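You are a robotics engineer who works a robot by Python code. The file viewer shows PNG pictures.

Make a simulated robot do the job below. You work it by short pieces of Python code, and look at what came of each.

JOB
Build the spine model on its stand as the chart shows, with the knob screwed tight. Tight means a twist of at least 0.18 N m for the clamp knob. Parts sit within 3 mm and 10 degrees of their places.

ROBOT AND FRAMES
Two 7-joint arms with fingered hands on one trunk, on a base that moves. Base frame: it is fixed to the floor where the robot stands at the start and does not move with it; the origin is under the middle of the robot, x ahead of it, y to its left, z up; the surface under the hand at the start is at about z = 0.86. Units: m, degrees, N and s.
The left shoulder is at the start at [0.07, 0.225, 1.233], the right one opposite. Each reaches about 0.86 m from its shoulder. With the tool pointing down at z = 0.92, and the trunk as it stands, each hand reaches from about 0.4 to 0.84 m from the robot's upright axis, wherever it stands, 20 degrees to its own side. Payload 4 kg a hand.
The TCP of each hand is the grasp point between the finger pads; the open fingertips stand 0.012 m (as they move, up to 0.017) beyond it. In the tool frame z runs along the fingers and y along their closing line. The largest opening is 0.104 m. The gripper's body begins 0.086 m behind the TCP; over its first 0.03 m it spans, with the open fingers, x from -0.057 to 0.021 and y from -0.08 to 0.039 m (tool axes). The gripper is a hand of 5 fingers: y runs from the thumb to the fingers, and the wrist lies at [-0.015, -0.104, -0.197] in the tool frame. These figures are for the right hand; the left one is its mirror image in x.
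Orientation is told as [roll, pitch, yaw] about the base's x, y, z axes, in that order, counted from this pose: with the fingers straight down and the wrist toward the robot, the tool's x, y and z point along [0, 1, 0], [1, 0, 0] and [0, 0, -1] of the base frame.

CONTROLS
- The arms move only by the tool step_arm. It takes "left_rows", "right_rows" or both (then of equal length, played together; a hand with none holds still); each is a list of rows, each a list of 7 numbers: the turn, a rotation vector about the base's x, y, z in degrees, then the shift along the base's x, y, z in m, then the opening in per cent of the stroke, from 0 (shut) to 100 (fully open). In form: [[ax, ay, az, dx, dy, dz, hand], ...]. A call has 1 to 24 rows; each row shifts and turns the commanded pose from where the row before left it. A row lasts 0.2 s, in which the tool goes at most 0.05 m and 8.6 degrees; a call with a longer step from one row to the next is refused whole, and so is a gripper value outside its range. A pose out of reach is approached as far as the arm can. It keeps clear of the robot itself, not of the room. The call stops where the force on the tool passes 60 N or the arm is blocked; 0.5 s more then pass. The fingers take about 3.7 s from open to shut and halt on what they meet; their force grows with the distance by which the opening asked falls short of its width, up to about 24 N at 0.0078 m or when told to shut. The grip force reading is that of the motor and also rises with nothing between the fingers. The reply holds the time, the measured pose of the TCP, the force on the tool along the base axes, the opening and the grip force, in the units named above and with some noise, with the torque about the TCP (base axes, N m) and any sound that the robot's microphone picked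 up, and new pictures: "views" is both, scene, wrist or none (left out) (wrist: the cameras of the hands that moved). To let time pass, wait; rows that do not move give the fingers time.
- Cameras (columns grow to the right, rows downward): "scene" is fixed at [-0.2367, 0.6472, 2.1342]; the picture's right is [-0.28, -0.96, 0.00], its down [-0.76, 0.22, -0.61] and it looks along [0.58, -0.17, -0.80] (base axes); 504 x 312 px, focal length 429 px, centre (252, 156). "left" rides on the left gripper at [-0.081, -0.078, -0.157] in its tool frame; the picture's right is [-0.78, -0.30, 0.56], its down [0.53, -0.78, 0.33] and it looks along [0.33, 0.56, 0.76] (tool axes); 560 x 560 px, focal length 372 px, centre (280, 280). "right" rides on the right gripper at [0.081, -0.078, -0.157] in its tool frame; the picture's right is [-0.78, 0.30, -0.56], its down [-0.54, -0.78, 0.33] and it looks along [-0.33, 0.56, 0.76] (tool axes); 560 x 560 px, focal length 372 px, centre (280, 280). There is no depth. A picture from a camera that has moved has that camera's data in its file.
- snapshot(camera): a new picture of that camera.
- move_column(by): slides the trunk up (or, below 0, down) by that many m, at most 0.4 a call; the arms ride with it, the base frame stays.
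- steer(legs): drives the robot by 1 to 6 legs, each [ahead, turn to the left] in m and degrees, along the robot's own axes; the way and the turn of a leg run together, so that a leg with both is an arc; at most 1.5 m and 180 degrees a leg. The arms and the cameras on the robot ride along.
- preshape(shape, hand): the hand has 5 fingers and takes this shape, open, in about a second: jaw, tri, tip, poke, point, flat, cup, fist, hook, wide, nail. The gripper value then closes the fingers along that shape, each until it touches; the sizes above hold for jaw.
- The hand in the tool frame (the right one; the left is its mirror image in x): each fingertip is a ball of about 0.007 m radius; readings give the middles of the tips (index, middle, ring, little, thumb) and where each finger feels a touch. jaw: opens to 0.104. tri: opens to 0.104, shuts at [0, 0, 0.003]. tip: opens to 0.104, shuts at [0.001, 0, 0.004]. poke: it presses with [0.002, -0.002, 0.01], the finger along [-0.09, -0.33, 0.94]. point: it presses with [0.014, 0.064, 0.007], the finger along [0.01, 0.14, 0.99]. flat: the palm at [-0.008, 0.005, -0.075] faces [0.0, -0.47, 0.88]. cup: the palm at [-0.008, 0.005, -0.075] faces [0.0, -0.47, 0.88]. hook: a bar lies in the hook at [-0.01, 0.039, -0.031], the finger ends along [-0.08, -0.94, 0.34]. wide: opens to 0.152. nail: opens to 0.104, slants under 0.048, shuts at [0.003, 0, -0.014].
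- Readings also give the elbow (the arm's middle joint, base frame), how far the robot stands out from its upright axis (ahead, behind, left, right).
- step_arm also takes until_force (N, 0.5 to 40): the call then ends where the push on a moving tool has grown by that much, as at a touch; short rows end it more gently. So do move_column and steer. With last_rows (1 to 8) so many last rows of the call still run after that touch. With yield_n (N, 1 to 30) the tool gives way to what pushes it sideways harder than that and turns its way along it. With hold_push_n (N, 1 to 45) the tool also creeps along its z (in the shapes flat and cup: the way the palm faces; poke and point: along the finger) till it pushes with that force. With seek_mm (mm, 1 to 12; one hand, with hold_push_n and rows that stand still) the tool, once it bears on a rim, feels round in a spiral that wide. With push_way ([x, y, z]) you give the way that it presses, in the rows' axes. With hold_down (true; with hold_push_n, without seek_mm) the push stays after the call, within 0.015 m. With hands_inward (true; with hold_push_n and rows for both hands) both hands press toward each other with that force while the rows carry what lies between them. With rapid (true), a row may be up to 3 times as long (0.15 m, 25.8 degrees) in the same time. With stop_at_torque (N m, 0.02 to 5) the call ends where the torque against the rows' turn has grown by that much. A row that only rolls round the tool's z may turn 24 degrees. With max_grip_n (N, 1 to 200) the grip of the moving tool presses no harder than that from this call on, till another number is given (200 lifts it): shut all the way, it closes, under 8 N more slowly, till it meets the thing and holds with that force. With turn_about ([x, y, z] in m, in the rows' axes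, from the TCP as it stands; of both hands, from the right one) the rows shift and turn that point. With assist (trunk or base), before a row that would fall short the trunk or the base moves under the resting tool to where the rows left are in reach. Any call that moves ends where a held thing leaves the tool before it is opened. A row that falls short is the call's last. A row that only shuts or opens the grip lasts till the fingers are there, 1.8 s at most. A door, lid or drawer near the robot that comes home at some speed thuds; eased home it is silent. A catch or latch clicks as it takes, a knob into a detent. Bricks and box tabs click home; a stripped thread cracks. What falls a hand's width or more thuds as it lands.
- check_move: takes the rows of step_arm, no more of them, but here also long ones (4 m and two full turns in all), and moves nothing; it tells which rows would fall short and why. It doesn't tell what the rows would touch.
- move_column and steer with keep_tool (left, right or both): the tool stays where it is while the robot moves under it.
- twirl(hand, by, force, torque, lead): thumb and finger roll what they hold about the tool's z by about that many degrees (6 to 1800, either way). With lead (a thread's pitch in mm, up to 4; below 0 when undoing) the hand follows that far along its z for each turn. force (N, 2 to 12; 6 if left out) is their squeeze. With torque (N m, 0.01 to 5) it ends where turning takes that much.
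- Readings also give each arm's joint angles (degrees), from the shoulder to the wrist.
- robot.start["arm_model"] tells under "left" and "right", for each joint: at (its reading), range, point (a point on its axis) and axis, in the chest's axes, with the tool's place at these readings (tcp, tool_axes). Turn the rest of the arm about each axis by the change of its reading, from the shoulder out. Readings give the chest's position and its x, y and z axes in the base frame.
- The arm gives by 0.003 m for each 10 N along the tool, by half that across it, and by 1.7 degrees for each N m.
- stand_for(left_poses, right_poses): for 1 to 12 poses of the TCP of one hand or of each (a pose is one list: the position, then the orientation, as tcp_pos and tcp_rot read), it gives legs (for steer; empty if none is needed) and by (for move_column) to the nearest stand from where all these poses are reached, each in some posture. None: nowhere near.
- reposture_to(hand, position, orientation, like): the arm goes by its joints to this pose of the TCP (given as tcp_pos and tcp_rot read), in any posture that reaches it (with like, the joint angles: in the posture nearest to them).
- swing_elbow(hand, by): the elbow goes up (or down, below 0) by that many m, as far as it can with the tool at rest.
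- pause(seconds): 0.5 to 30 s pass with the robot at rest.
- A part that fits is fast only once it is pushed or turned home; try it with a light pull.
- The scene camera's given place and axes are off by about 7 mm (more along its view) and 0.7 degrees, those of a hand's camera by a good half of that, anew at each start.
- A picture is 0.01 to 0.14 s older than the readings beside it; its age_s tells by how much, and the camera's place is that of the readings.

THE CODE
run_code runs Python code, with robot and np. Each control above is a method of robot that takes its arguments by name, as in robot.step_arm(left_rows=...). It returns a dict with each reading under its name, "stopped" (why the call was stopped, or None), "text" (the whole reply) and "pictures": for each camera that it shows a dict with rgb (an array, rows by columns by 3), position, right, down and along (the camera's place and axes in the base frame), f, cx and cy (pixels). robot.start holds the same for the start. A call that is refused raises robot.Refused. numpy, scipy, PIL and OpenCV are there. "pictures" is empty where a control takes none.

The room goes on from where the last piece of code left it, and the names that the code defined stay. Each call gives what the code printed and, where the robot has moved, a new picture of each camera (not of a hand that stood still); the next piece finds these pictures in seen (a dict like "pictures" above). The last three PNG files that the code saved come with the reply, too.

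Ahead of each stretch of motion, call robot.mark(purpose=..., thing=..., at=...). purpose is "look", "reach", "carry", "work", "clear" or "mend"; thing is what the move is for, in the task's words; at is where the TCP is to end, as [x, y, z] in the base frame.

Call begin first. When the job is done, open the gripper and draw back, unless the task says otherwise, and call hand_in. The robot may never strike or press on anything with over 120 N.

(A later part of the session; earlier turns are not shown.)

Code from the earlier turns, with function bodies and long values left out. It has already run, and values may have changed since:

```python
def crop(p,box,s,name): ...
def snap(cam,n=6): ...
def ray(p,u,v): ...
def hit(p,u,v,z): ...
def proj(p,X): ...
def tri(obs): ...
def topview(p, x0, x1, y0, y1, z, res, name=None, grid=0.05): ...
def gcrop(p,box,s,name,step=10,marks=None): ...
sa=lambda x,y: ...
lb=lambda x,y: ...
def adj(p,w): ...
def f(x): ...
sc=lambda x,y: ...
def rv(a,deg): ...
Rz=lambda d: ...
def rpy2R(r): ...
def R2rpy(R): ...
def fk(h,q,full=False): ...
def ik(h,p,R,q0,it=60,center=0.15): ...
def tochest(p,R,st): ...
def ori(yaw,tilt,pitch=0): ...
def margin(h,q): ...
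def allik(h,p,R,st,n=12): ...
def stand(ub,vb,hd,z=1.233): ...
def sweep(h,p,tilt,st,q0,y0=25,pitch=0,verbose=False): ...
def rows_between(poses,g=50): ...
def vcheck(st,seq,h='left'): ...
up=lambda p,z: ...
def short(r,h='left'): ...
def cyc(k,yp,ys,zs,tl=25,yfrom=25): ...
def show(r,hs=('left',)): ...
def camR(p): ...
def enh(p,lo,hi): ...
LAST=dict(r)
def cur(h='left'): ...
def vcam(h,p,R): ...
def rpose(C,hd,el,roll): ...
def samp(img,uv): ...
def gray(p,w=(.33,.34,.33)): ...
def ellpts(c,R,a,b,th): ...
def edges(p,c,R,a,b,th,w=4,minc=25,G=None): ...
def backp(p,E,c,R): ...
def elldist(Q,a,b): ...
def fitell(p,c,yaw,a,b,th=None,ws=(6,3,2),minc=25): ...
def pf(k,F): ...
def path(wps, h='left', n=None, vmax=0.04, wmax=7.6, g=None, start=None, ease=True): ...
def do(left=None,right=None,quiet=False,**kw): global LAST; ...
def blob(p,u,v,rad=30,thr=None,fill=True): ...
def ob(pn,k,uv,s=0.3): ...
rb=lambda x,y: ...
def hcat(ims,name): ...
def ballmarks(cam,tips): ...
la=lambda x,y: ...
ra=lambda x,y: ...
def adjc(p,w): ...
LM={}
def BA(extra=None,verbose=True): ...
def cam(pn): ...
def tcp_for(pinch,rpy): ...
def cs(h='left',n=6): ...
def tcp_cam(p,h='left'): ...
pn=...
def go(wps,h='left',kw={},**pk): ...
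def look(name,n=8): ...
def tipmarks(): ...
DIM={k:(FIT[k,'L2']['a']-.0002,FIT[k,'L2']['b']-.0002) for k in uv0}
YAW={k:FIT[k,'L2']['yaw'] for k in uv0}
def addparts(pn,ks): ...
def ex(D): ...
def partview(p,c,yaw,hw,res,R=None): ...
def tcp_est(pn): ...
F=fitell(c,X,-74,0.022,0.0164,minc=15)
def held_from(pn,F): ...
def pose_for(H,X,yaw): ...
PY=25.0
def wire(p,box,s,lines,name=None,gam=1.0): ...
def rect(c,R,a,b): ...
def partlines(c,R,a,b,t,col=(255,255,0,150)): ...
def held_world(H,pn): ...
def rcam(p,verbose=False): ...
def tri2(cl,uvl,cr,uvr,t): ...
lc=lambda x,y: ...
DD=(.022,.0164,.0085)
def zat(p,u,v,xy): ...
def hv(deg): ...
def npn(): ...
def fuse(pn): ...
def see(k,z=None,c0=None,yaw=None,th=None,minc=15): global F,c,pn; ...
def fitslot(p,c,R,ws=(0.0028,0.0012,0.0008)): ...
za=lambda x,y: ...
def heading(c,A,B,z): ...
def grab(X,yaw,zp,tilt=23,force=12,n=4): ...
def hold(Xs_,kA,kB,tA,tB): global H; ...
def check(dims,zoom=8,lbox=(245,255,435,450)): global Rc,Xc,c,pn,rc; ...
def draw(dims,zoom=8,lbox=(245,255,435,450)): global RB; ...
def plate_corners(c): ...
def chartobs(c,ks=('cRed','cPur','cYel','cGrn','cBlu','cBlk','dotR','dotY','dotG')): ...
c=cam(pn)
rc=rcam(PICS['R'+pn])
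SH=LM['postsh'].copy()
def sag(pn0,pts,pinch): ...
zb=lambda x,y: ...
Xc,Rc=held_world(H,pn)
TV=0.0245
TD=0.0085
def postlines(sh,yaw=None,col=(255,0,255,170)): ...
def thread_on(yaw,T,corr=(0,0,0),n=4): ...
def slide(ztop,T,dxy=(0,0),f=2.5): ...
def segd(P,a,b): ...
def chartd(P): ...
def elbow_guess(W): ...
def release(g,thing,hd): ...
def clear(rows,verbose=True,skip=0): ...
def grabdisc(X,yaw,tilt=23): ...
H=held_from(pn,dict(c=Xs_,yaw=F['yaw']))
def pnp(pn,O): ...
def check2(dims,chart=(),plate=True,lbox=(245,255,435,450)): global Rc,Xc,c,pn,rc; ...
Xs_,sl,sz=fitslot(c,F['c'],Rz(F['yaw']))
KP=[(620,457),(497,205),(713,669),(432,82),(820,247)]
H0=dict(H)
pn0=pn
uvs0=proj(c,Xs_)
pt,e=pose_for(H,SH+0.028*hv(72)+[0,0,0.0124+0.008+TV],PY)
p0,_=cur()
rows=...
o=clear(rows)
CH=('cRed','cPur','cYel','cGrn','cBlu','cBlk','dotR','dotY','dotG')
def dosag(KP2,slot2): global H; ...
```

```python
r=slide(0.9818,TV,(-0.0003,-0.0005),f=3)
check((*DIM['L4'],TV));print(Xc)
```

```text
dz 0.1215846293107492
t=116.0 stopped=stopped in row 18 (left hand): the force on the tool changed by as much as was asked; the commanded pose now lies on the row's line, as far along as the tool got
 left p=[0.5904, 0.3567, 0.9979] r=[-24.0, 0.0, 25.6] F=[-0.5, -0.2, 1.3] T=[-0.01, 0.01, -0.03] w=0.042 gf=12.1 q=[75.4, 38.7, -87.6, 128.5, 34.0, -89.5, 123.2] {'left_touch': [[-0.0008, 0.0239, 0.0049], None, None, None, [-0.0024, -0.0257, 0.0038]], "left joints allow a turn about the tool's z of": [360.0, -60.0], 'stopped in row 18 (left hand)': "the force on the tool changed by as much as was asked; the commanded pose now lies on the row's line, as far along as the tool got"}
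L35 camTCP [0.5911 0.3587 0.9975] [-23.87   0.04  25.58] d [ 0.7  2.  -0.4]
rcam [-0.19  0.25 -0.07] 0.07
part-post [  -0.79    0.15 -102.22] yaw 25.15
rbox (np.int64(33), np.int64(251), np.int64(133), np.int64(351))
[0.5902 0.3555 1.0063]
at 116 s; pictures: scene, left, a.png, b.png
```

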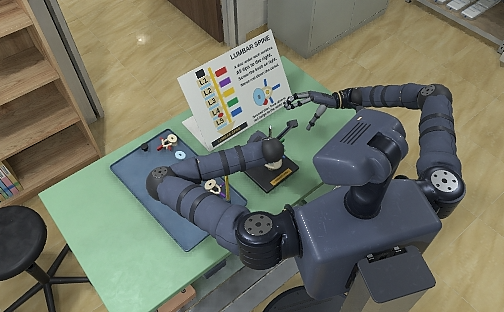

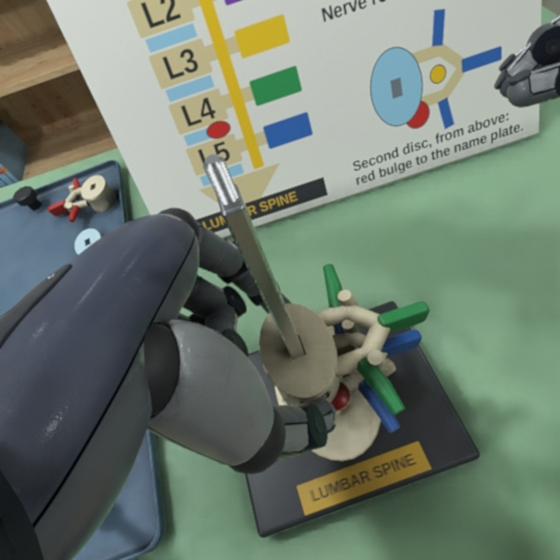

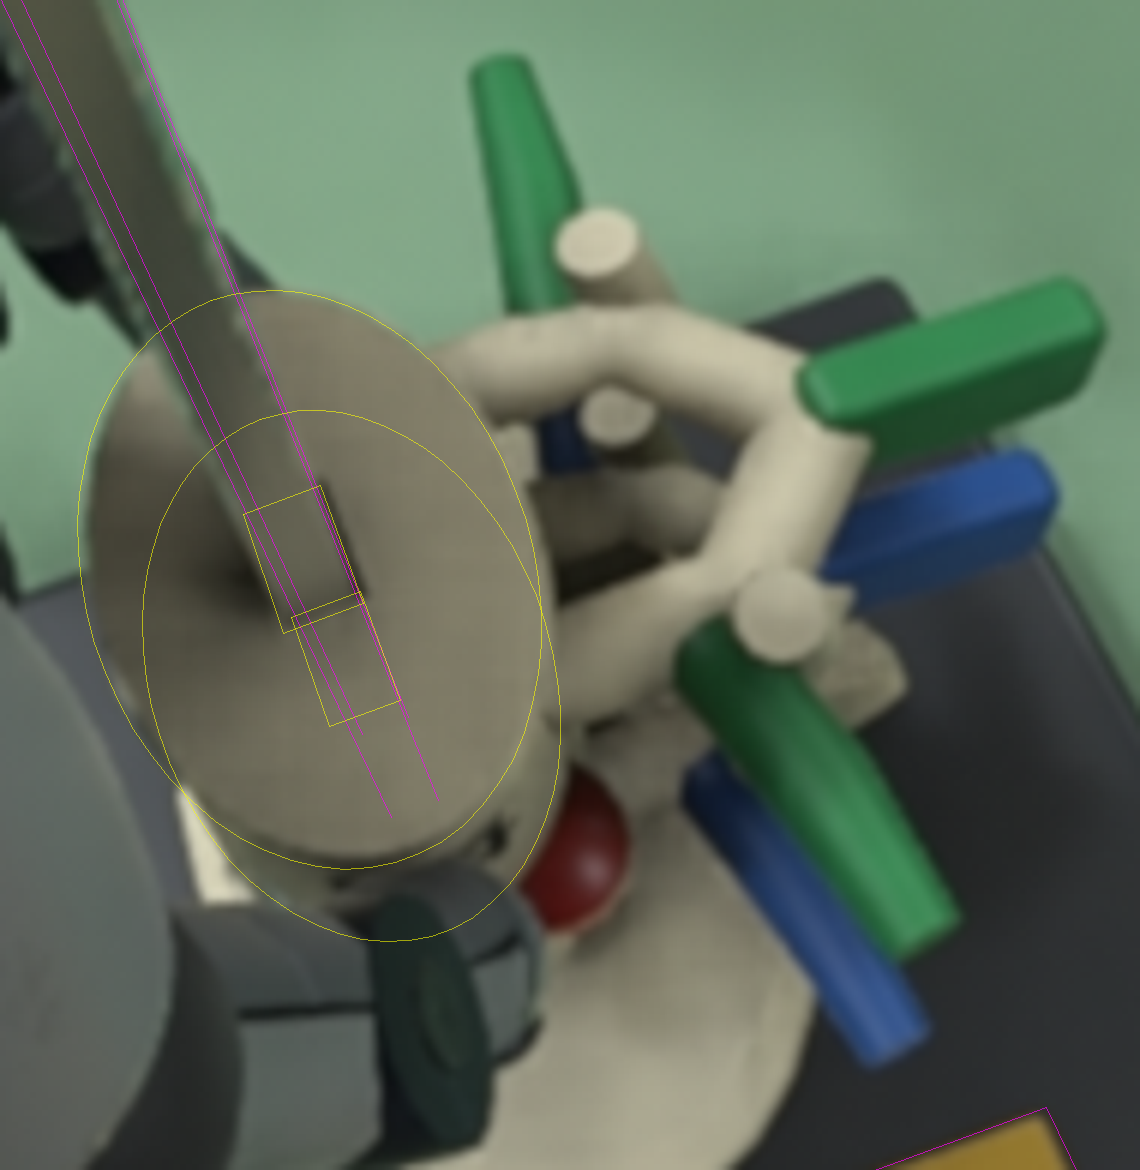

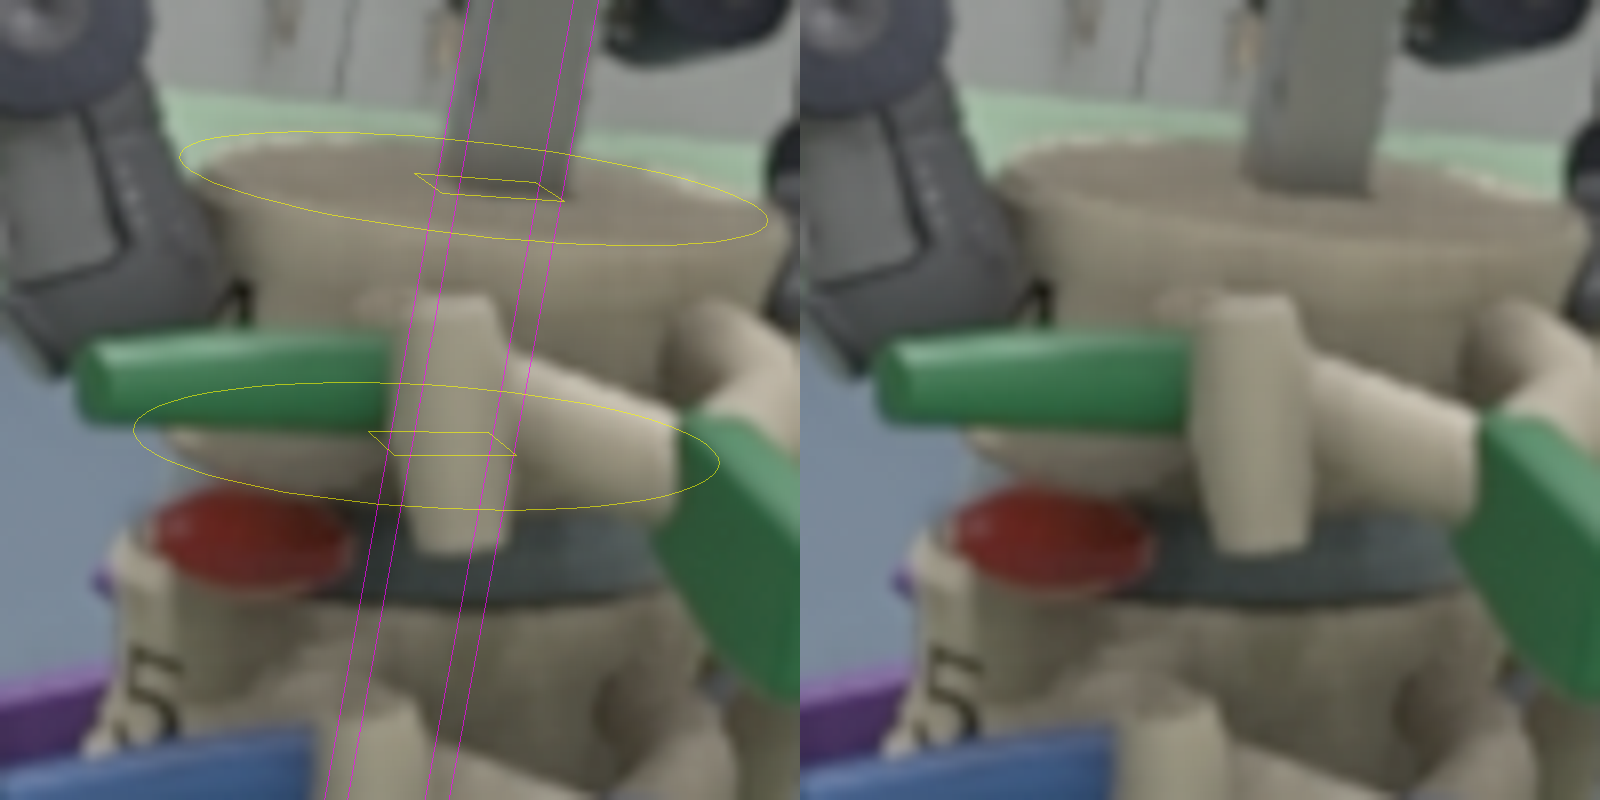

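```python
release(61,'vertebra L4',115)
p0,_=cur();e0=LAST['left_tcp_rot']
e=[-23,0,9.6];tgt=tcp_for(up(LM['dC'],0.890),e)
rows=path([(p0+0.02*hv(114)+[0,0,0.018],e0),(p0+0.052*hv(108)+[0,0,0.045],[-23,0,24]),([0.61,0.55,1.06],[-23,0,18]),([0.63,0.73,0.965],[-23,0,11]),(tgt,e)],vmax=0.036)
for i,row in enumerate(rows): row[6]=61 if i<3 else 46
o=clear(rows)
assert o['rod'][0]>0.05 and short(robot.check_move(left_rows=rows))=='ok'
robot.mark(purpose='reach',thing='third disc',at=[0.631,0.762,0.877])
do(rows);see('dC');Xs_,sl,sz=fitslot(c,F['c'],Rz(F['yaw']));print(Xs_,sl,sz)
```

```text
t=117.5 stopped=None
 left p=[0.5914, 0.3563, 0.9972] r=[-23.9, 0.0, 25.6] F=[0.7, 0.6, 0.0] T=[0.02, -0.01, -0.02] w=0.0665 gf=0.0 q=[75.4, 38.7, -87.6, 128.5, 33.9, -89.5, 123.2] {'left_mean force': [-0.17, 0.22, 0.31], 'right_mean force': [0.34, -0.17, 0.05], "left joints allow a turn about the tool's z of": [360.0, -60.0]}
16 {'rod': (0.043, 5, 3), 'post': (0.016, 0, 9), 'chart': (0.161, 8, 0), 'right': (0.128, 0, 2)} ok
Traceback (most recent call last):
  File "code51", line 8, in <module>
    assert o['rod'][0]>0.05 and short(robot.check_move(left_rows=rows))=='ok'
           ^^^^^^^^^^^^^^^^^^^^^^^^^^^^^^^^^^^^^^^^^^^^^^^^^^^^^^^^^^^^^^^^^^
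AssertionError
at 118 s; pictures: scene, left
```

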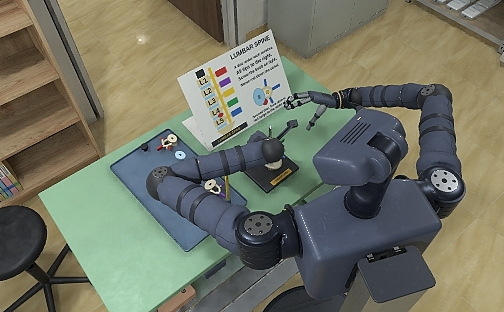

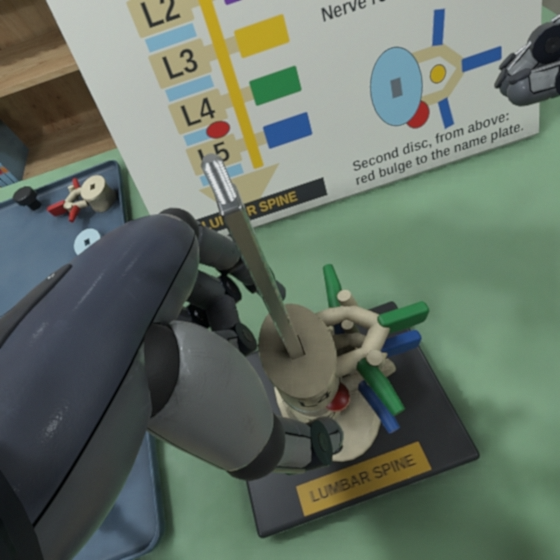

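```python
robot.mark(purpose='reach',thing='third disc',at=[0.631,0.762,0.877])
do(rows);see('dC');Xs_,sl,sz=fitslot(c,F['c'],Rz(F['yaw']));print(Xs_,sl,sz)
```

```text
t=121.2 stopped=None
 left p=[0.6331, 0.763, 0.8927] r=[-22.8, 0.2, 9.5] F=[-0.9, 0.8, -0.2] T=[-0.01, 0.02, 0.03] w=0.0472 gf=0.0 q=[64.7, 82.2, -90.8, 86.7, 108.5, -23.5, 7.0] {"left joints allow a turn about the tool's z of": [0.0, 0.0]}
L36 camTCP [0.6324 0.7635 0.8941] [-22.82   0.18   9.54] d [-0.7  0.5  1.4]
dC [0.6314 0.7617 0.8737] yaw -79.6 a 21.93 b 16.21 res 0.059 n 90 [303.59 367.04]
[0.6314 0.7616 0.8737] 0.15065302249057205 (np.float64(10.339706681399099), np.float64(6.355812529450812))
at 121 s; pictures: scene, left, a.png
```

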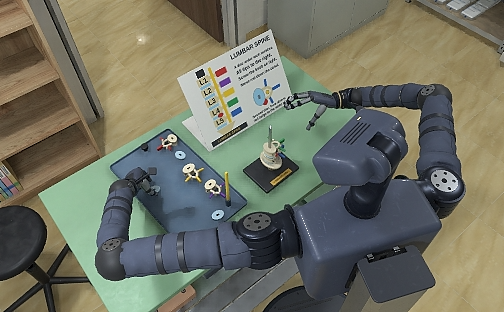

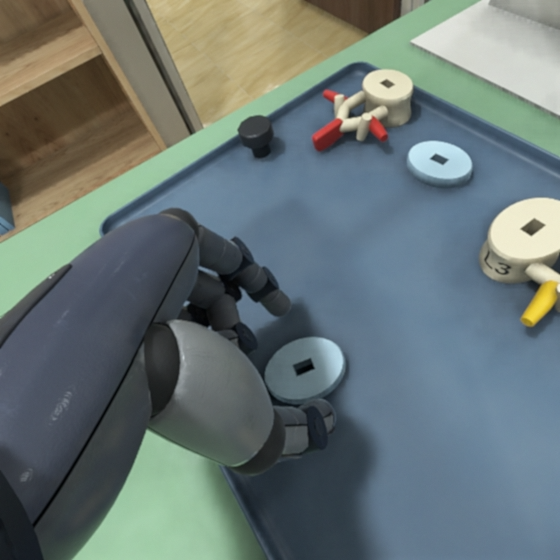

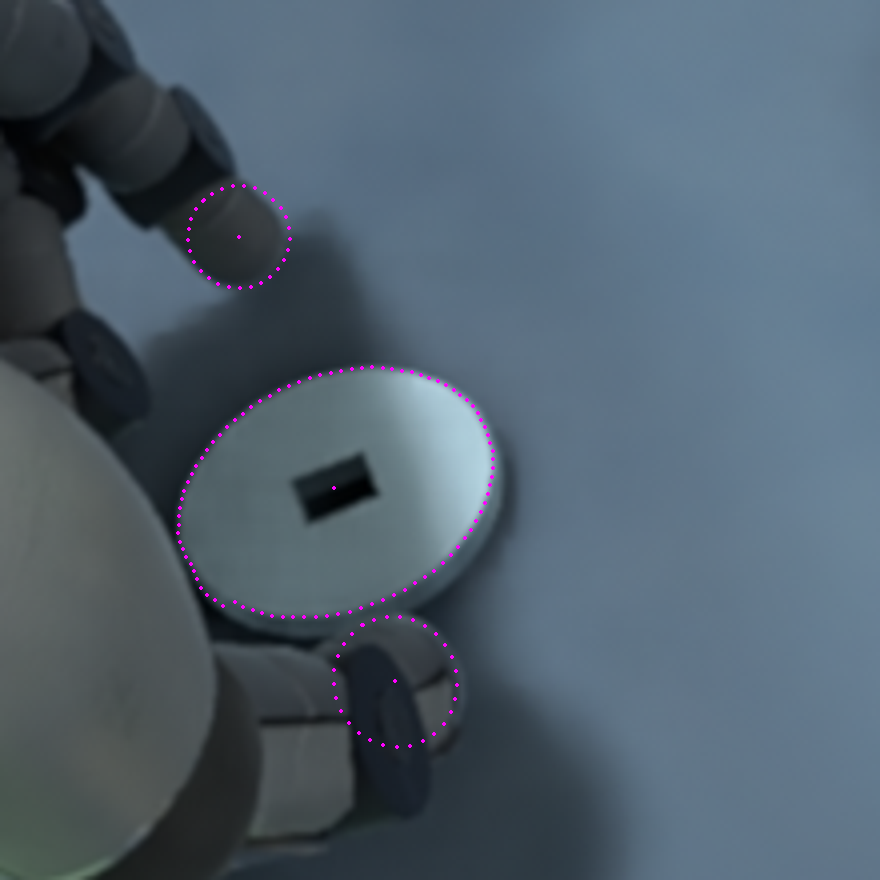

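```python
def take_disc(k,yaw,tilt=23):
    global Xs_,H
    LM[k]=F['c'];YAW[k]=F['yaw']
    assert grabdisc(F['c'],yaw,tilt)
    see(k);Xs_,sl,sz=fitslot(c,F['c'],Rz(F['yaw']));print(Xs_,sl,sz)
    H=held_from(pn,dict(c=Xs_,yaw=F['yaw']));print(H['c'])
    assert np.linalg.norm(Xs_-LM[k])<0.003 and abs(F['yaw']-YAW[k])<3 and LAST['left_gripper_force']>2
take_disc('dC',10.3)
pt,e=pose_for(H,SH+[0.022,0.030,0.0124+0.008+TD],PY-180);print(pt,e)
p0,_=cur()
rows=path([(p0+[0,-0.003,0.035],[-23,0,9]),([0.632,0.62,1.08],[-23,0,-24]),([0.622,0.45,1.145],[-23,0,-55]),(pt,e)],vmax=0.035)
o=clear(rows);assert o['rod'][0]>0.03 and short(robot.check_move(left_rows=rows))=='ok'
robot.mark(purpose='carry',thing='third disc',at=[0.591,0.355,1.019])
do(rows);check2(DD)
```

```text
ok
t=123.5 stopped=stopped in row 9 (left hand): the force on the tool changed by as much as was asked; the commanded pose now lies on the row's line, as far along as the tool got
 left p=[0.631, 0.7633, 0.8773] r=[-23.0, -0.2, 10.1] F=[0.7, 0.8, 0.4] T=[-0.01, 0.01, -0.01] w=0.0468 gf=0.1 q=[62.3, 81.2, -91.1, 85.6, 110.3, -20.6, 5.4] {'left_touch': [None, None, None, None, [0.0055, -0.0336, 0.0118]], "left joints allow a turn about the tool's z of": [0.0, 0.0], 'stopped in row 9 (left hand)': "the force on the tool changed by as much as was asked; the commanded pose now lies on the row's line, as far along as the tool got"}
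t=125.4 stopped=None
 left p=[0.631, 0.7634, 0.8774] r=[-23.0, -0.2, 10.1] F=[-0.4, -0.1, 1.3] T=[0.0, 0.0, 0.03] w=0.027 gf=3.1 q=[62.3, 81.2, -91.1, 85.6, 110.3, -20.5, 5.4] {'left_mean force': [-0.07, 0.01, 0.75], 'left_touch': [[0.0, 0.0156, 0.0041], None, None, None, [-0.0002, -0.0182, 0.0039]], 'right_mean force': [-0.04, 0.05, -0.14], "left joints allow a turn about the tool's z of": [0.0, 0.0]}
L37 camTCP [0.6317 0.7636 0.8768] [-23.01  -0.27  10.06] d [ 0.7  0.2 -0.6]
dC [0.6307 0.7626 0.8737] yaw -80.3 a 21.79 b 16.23 res 0.054 n 78 [296.91 355.92]
[0.6308 0.7625 0.8737] 0.6008720179187798 (np.float64(10.165063426443375), np.float64(6.3506281972611385))
[ 0.0003 -0.0005  0.004 ]
[0.6143 0.3854 1.1412] [-23.0067  -0.2738 -64.6739]
17 {'rod': (0.107, 11, 1), 'post': (0.029, 16, 0), 'chart': (0.159, 8, 2), 'right': (0.119, 16, 0)} ok
t=129.3 stopped=None
 left p=[0.6145, 0.3835, 1.1414] r=[-23.1, -0.2, -64.3] F=[-0.2, 0.3, -0.5] T=[0.01, -0.01, -0.01] w=0.027 gf=3.4 q=[89.5, 42.5, -74.9, 89.3, 119.2, -73.6, -9.7] {'left_touch': [[0.0, 0.0157, 0.0045], None, None, None, [0.0003, -0.0177, 0.0043]], "left joints allow a turn about the tool's z of": [70.0, -180.0]}
L38 camTCP [0.6132 0.3848 1.1414] [-23.01  -0.2  -64.33] d [-1.3  1.3 -0. ]
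rcam [-0.78  0.39 -0.38] 0.11
pnp [ 0.23 -0.01 -0.26 -0.22  0.17 -0.38] [[0.1, -0.1], [-0.5, -0.1], [0.1, 0.2], [0.1, 0.1]]
part-post [21.02 29.18 29.6 ] yaw -154.64
rbox (np.int64(101), np.int64(62), np.int64(201), np.int64(162))
at 129 s; pictures: scene, left, a.png, b.png
```

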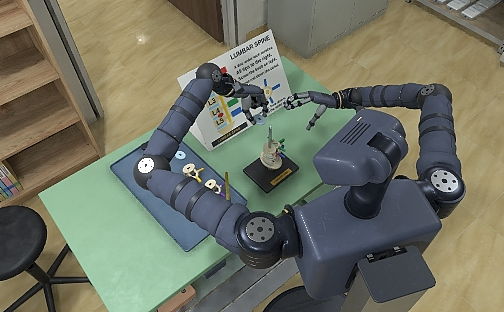

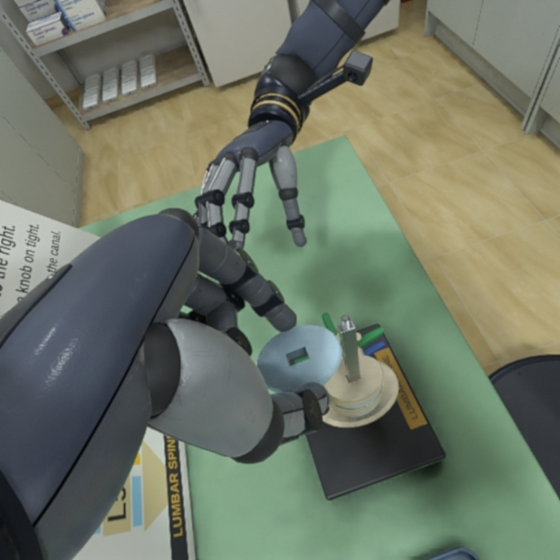

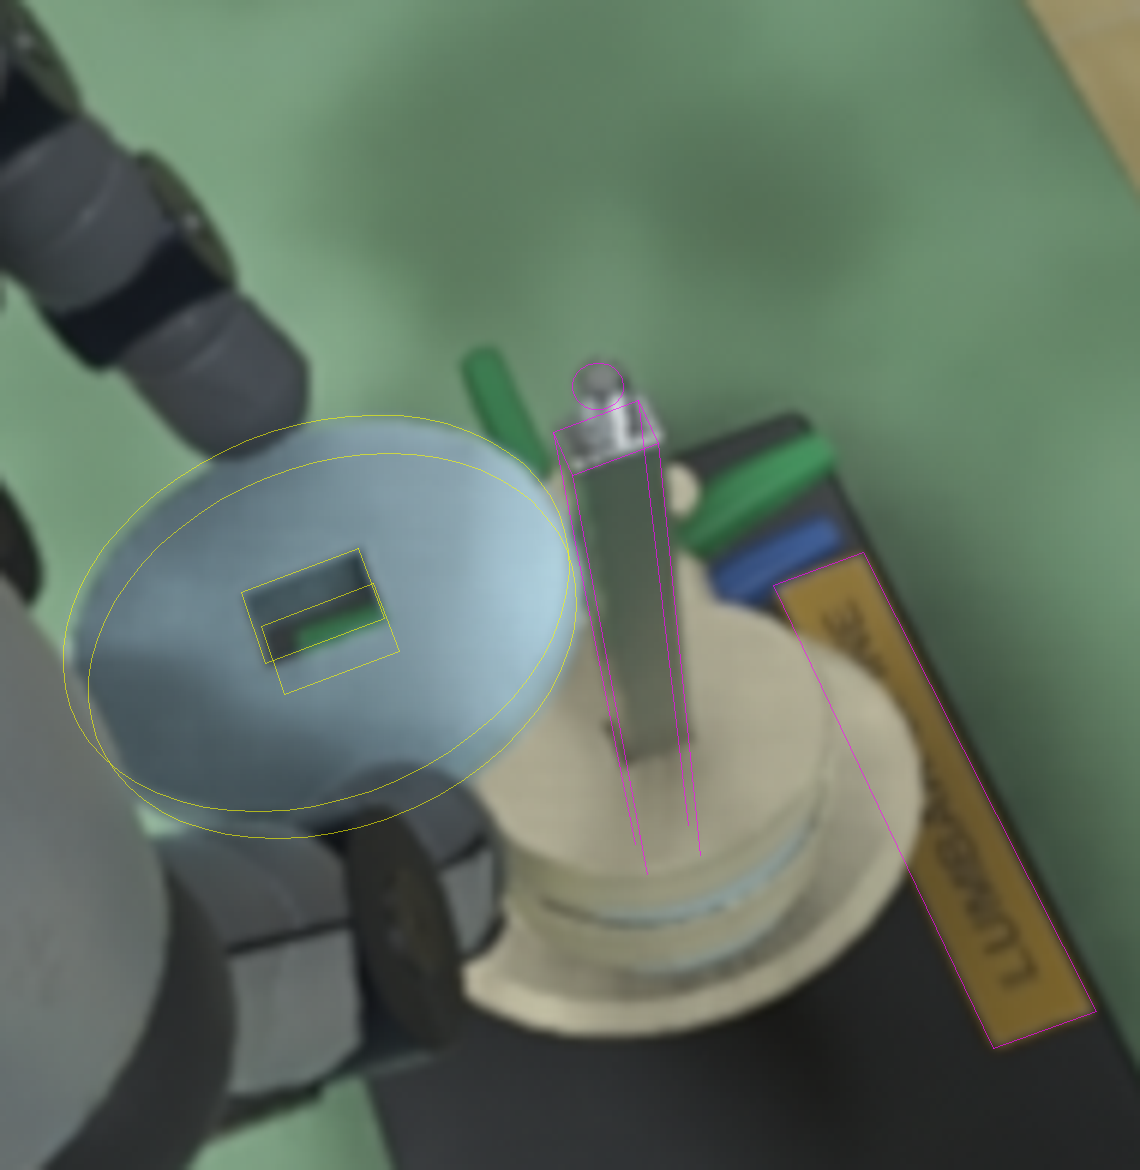

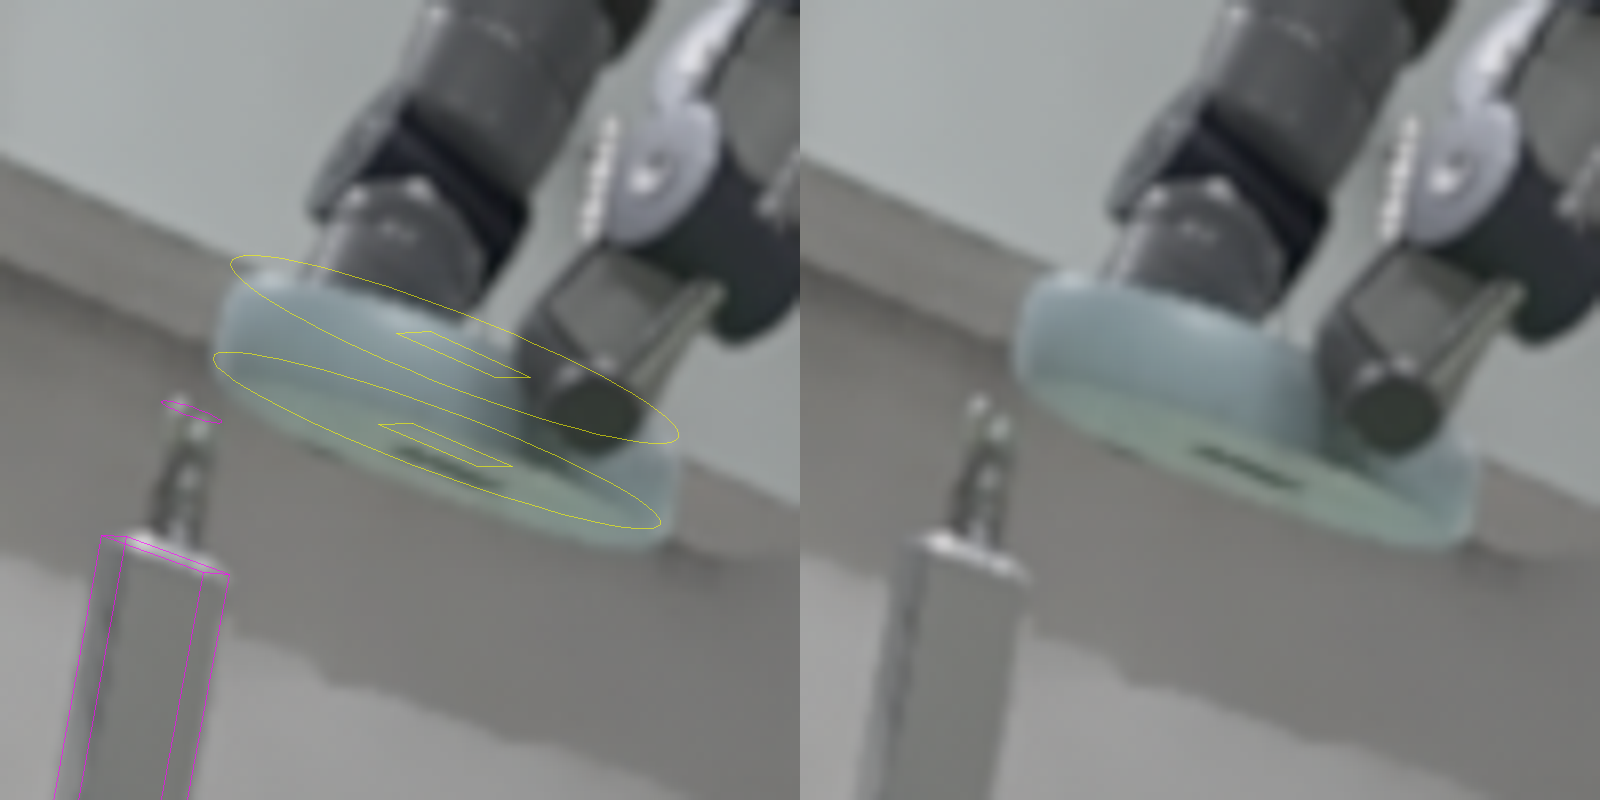

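```python
def relfix(dl,uvr,T,pl=(0,0),pr=(4,0)):
    Xc,Rc=held_world(H,pn)
    Xd,e1=tri2(c,proj(c,Xc)+np.array(dl)/6,rc,(RB[0]+uvr[0]/8,RB[1]+uvr[1]/8),T)
    Xm,_=tri2(c,proj(c,Xc),rc,proj(rc,Xc-T*Rc[:,2]),T)
    Xs,e2=tri2(c,proj(c,SH)+np.array(pl)/6,rc,proj(rc,SH)+np.array(pr)/8,0)
    corr=(Xd-Xm)-(Xs-SH);print('corr',corr*1000,e1,e2);return corr
corr=relfix((2,0),(449,468),TD,(2,-2))
r=thread_on(PY-180,TD,corr,n=5)
check2(DD)
if r['stopped'] is None and np.linalg.norm((Xc-SH)[:2])<0.0015:
    r=slide(1.0062,TD,f=2);check(DD);print(Xc)
```

```text
corr [ 0.4001 -0.5495 -2.1333] [array([-0.35, -0.07]), array([-0.25, -0.02])] [array([-0.43, -0.02]), array([-0.39, -0.1 ])]
[-21.424  -28.6295  -2.5678] [-23.0067  -0.2738 -64.6739]
t=130.6 stopped=None
 left p=[0.5929, 0.3563, 1.138] r=[-23.1, -0.2, -64.8] F=[-0.4, -0.1, 0.4] T=[-0.01, -0.02, 0.01] w=0.027 gf=3.5 q=[89.3, 41.4, -75.1, 94.4, 117.3, -70.6, -4.6] {'left_touch': [[0.0001, 0.0157, 0.0047], None, None, None, [0.0003, -0.0173, 0.0046]], "left joints allow a turn about the tool's z of": [80.0, -180.0]}
t=134.1 stopped=stopped in row 14 (left hand): the force on the tool changed by as much as was asked; the commanded pose now lies on the row's line, as far along as the tool got
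 left p=[0.5924, 0.3546, 1.107] r=[-23.1, -0.1, -64.7] F=[-0.2, -1.4, -0.2] T=[0.04, -0.03, 0.02] w=0.027 gf=3.5 q=[85.9, 41.9, -75.8, 95.5, 115.2, -68.1, -5.9] {'left_touch': [[0.0002, 0.0168, 0.0044], None, None, None, [-0.0005, -0.0174, 0.0058]], "left joints allow a turn about the tool's z of": [90.0, -190.0], 'stopped in row 14 (left hand)': "the force on the tool changed by as much as was asked; the commanded pose now lies on the row's line, as far along as the tool got"}
L39 camTCP [0.591  0.3562 1.1075] [-23.09  -0.19 -64.75] d [-1.4  1.6  0.5]
rcam [-0.57  0.57 -0.56] 0.09
pnp [-0.75 -0.36 -0.14  0.41 -0.76  0.21] [[-0.0, -0.0], [-0.1, -0.3], [-0.0, 0.1], [0.1, 0.1]]
part-post [ 0.05  0.09 -4.22] yaw -155.07
rbox (np.int64(63), np.int64(95), np.int64(163), np.int64(195))
at 134 s; pictures: scene, left, a.png, b.png
```

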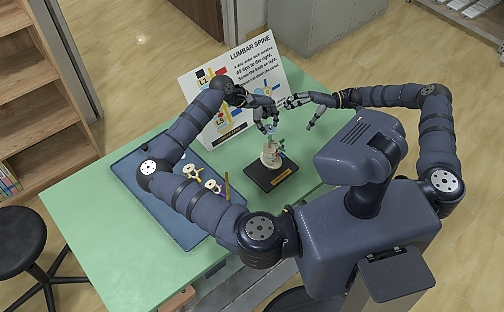

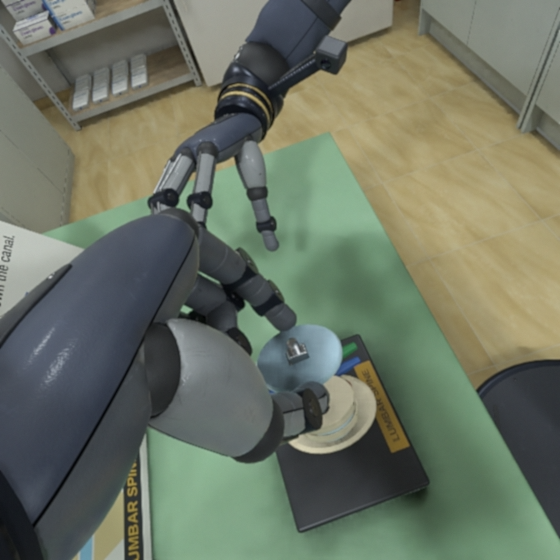

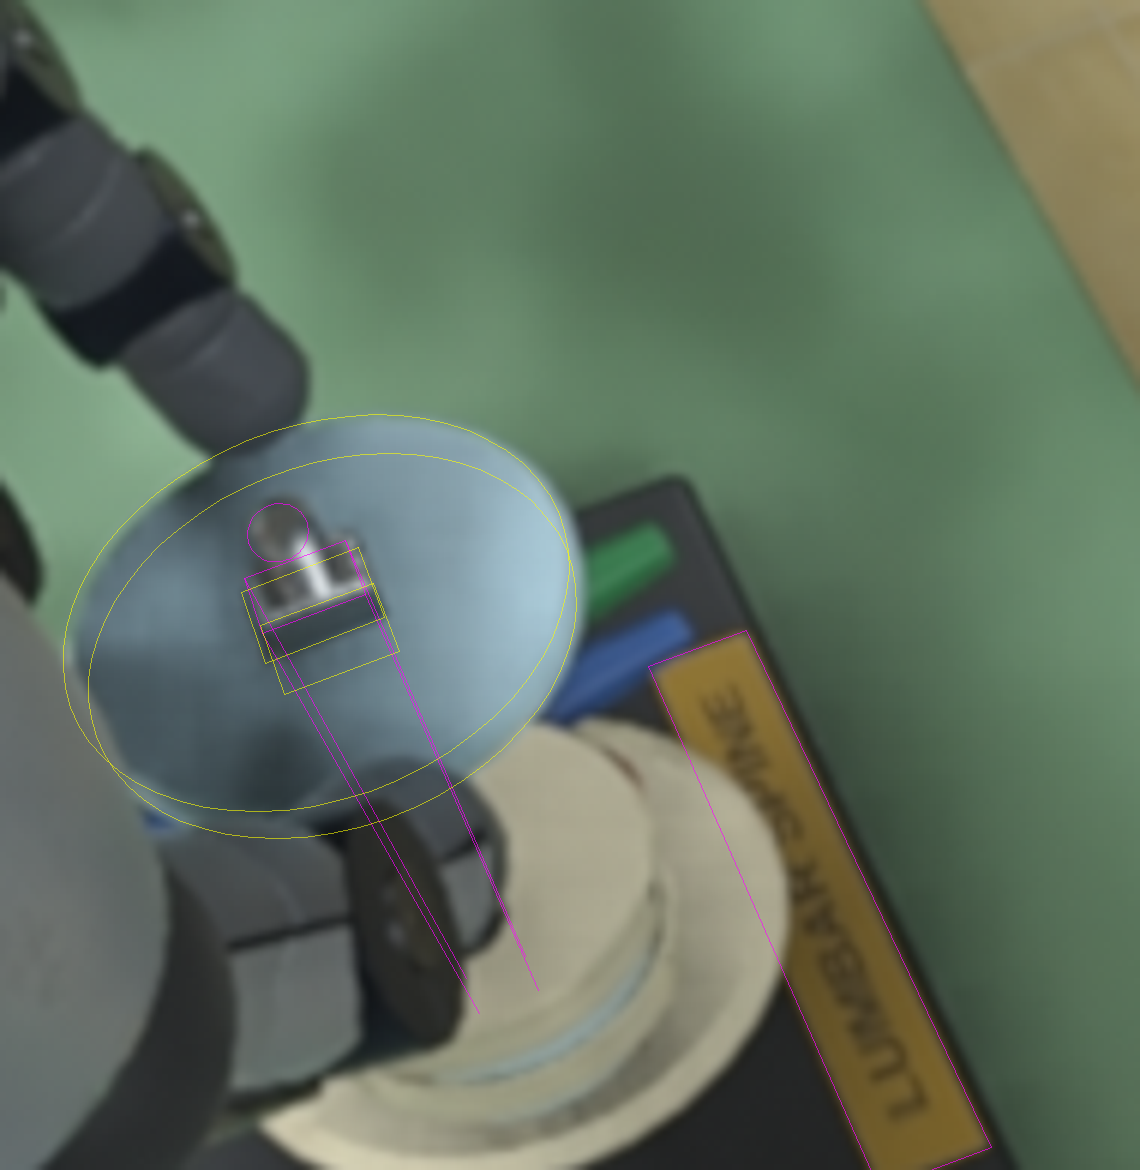

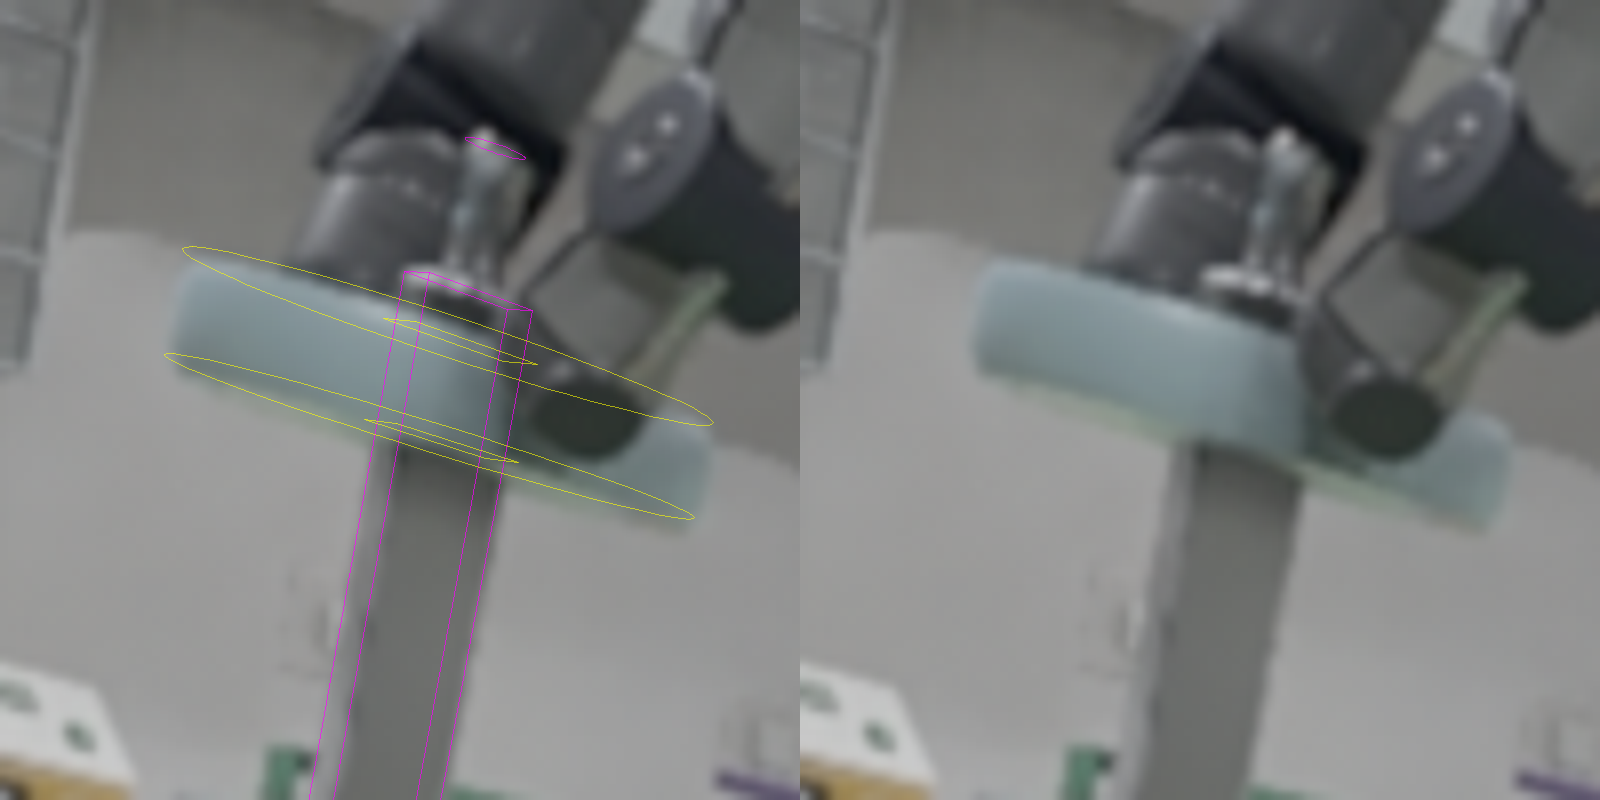

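```python
r=slide(1.0062,TD+0.0013,(-0.0001,-0.0004),f=2.5);check(DD);print(Xc)
```

```text
dz 0.08829598622079038
t=139.3 stopped=stopped in row 16 (left hand): the force on the tool changed by as much as was asked; the commanded pose now lies on the row's line, as far along as the tool got
 left p=[0.5931, 0.3549, 1.0191] r=[-23.1, -0.1, -64.7] F=[0.9, -1.0, 2.7] T=[0.03, 0.01, -0.02] w=0.027 gf=5.0 q=[77.1, 42.3, -79.0, 95.6, 110.4, -61.0, -11.2] {'left_touch': [[0.0006, 0.0158, 0.0037], None, None, None, [-0.0007, -0.0178, 0.0031]], "left joints allow a turn about the tool's z of": [110.0, -210.0], 'stopped in row 16 (left hand)': "the force on the tool changed by as much as was asked; the commanded pose now lies on the row's line, as far along as the tool got"}
L40 camTCP [0.5933 0.3557 1.0187] [-23.09  -0.33 -64.79] d [ 0.2  0.8 -0.4]
rcam [-0.52  0.45 -0.27] 0.11
part-post [  0.6    0.25 -93.04] yaw -155.12
rbox (np.int64(41), np.int64(218), np.int64(141), np.int64(318))
[0.5916 0.3556 1.0155]
at 139 s; pictures: scene, left, a.png, b.png
```

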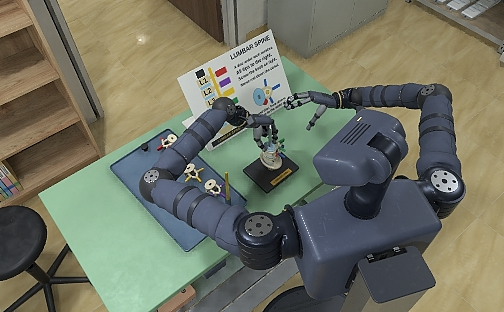

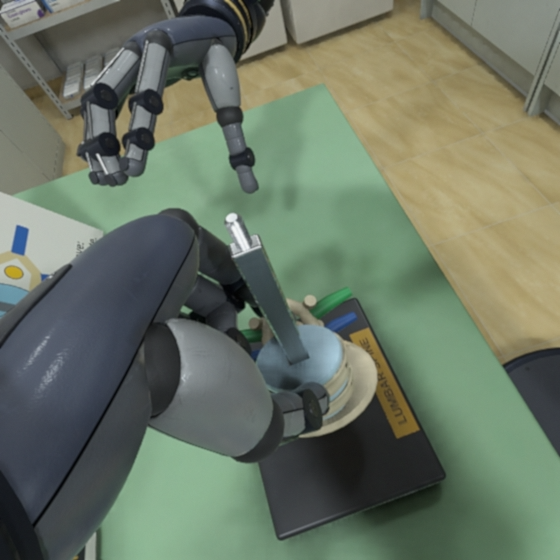

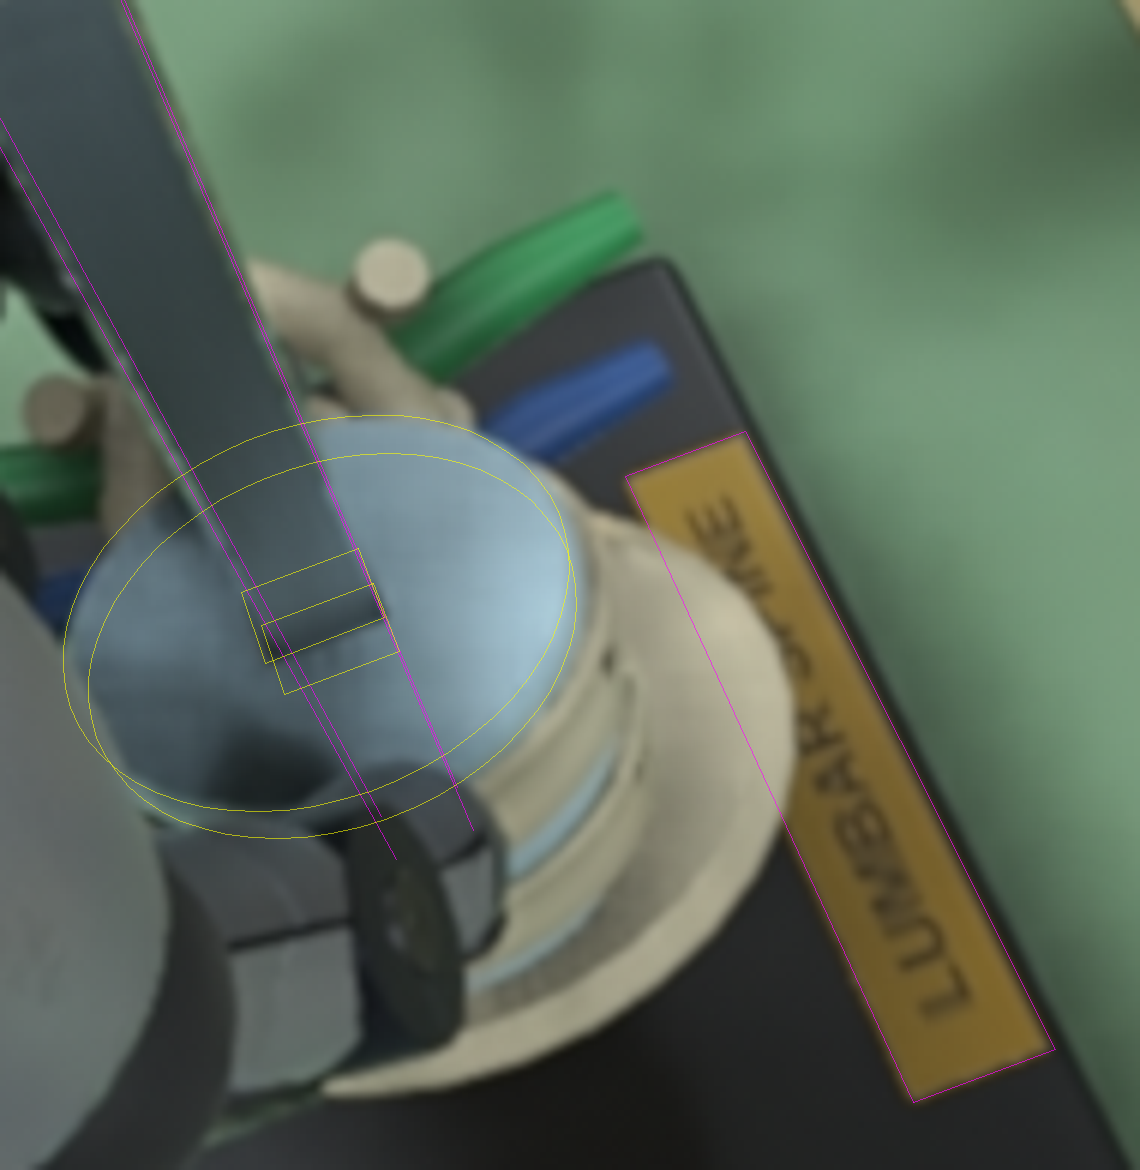

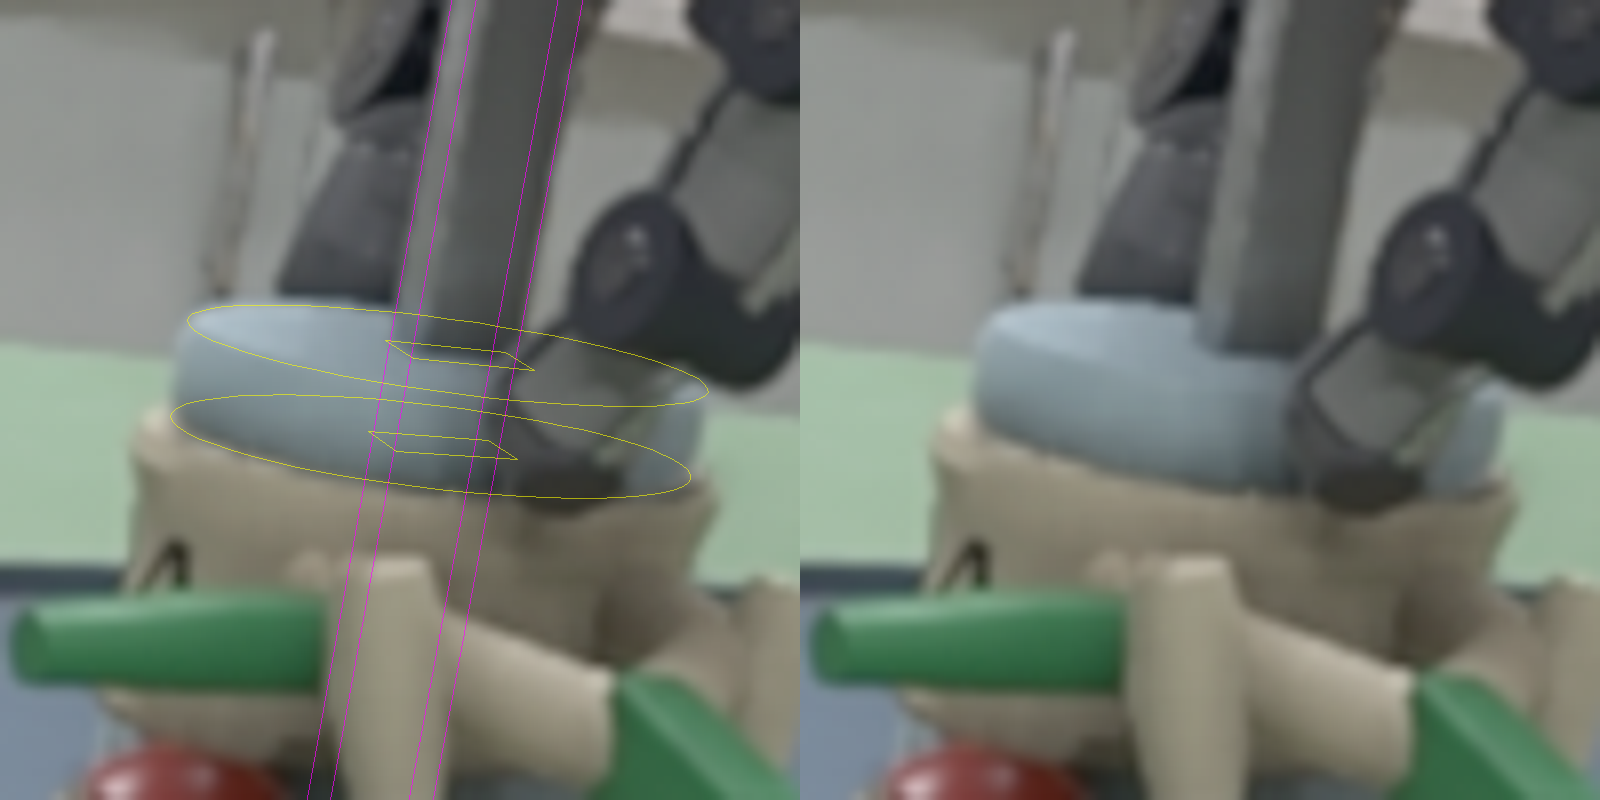

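```python
p0,_=cur();e0=LAST['left_tcp_rot']
e=[-23,0,-63.8];tgt=tcp_for(up(LM['L3'],0.905),e);YAW['L3']=-63.8
rows=path([(p0+0.017*hv(25)+[0,0,0.016],e0),(p0+0.05*hv(35)+[0,0,0.03],e),([0.658,0.49,1.03],e),([0.675,0.61,0.96],e),(tgt,e)],vmax=0.033,g=61)
o=clear(rows)
assert min(v[0] for v in o.values())>0.01 and short(robot.check_move(left_rows=rows))=='ok'
release(44,'third disc',25)
robot.mark(purpose='reach',thing='vertebra L3',at=[0.675,0.629,0.882])
do(rows);see('L3');Xs_,sl,sz=fitslot(c,F['c'],Rz(-63.8));print(Xs_,sl,sz)
```

```text
13 {'rod': (0.112, 0, 23), 'post': (0.016, 0, 9), 'chart': (0.066, 12, 2), 'right': (0.066, 1, 2)} ok
t=140.8 stopped=None
 left p=[0.5941, 0.3546, 1.0185] r=[-23.1, -0.1, -64.7] F=[0.2, 0.2, -0.1] T=[-0.02, -0.01, 0.0] w=0.045 gf=0.1 q=[77.1, 42.4, -79.0, 95.6, 110.3, -60.9, -11.3] {'left_mean force': [0.09, -0.17, 0.7], 'right_mean force': [0.03, -0.02, 0.24], "left joints allow a turn about the tool's z of": [110.0, -210.0]}
t=143.8 stopped=None
 left p=[0.6755, 0.628, 0.9062] r=[-23.1, -0.3, -64.3] F=[-0.4, -0.6, -0.2] T=[-0.02, 0.02, 0.04] w=0.065 gf=0.1 q=[67.3, 44.6, -72.2, 43.5, 121.0, -84.5, -64.5] {"left joints allow a turn about the tool's z of": [10.0, -190.0]}
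L41 camTCP [0.6752 0.6294 0.9068] [-23.25  -0.46 -64.33] d [-0.3  1.4  0.6]
L3 [0.6747 0.6281 0.8898] yaw -64.3 a 23.14 b 17.15 res 0.060 n 90 [299.63 362.88]
[0.6748 0.6282 0.8898] -0.926456401761566 (np.float64(10.254684318006996), np.float64(6.269265580719056))
at 144 s; pictures: scene, left, a.png
```

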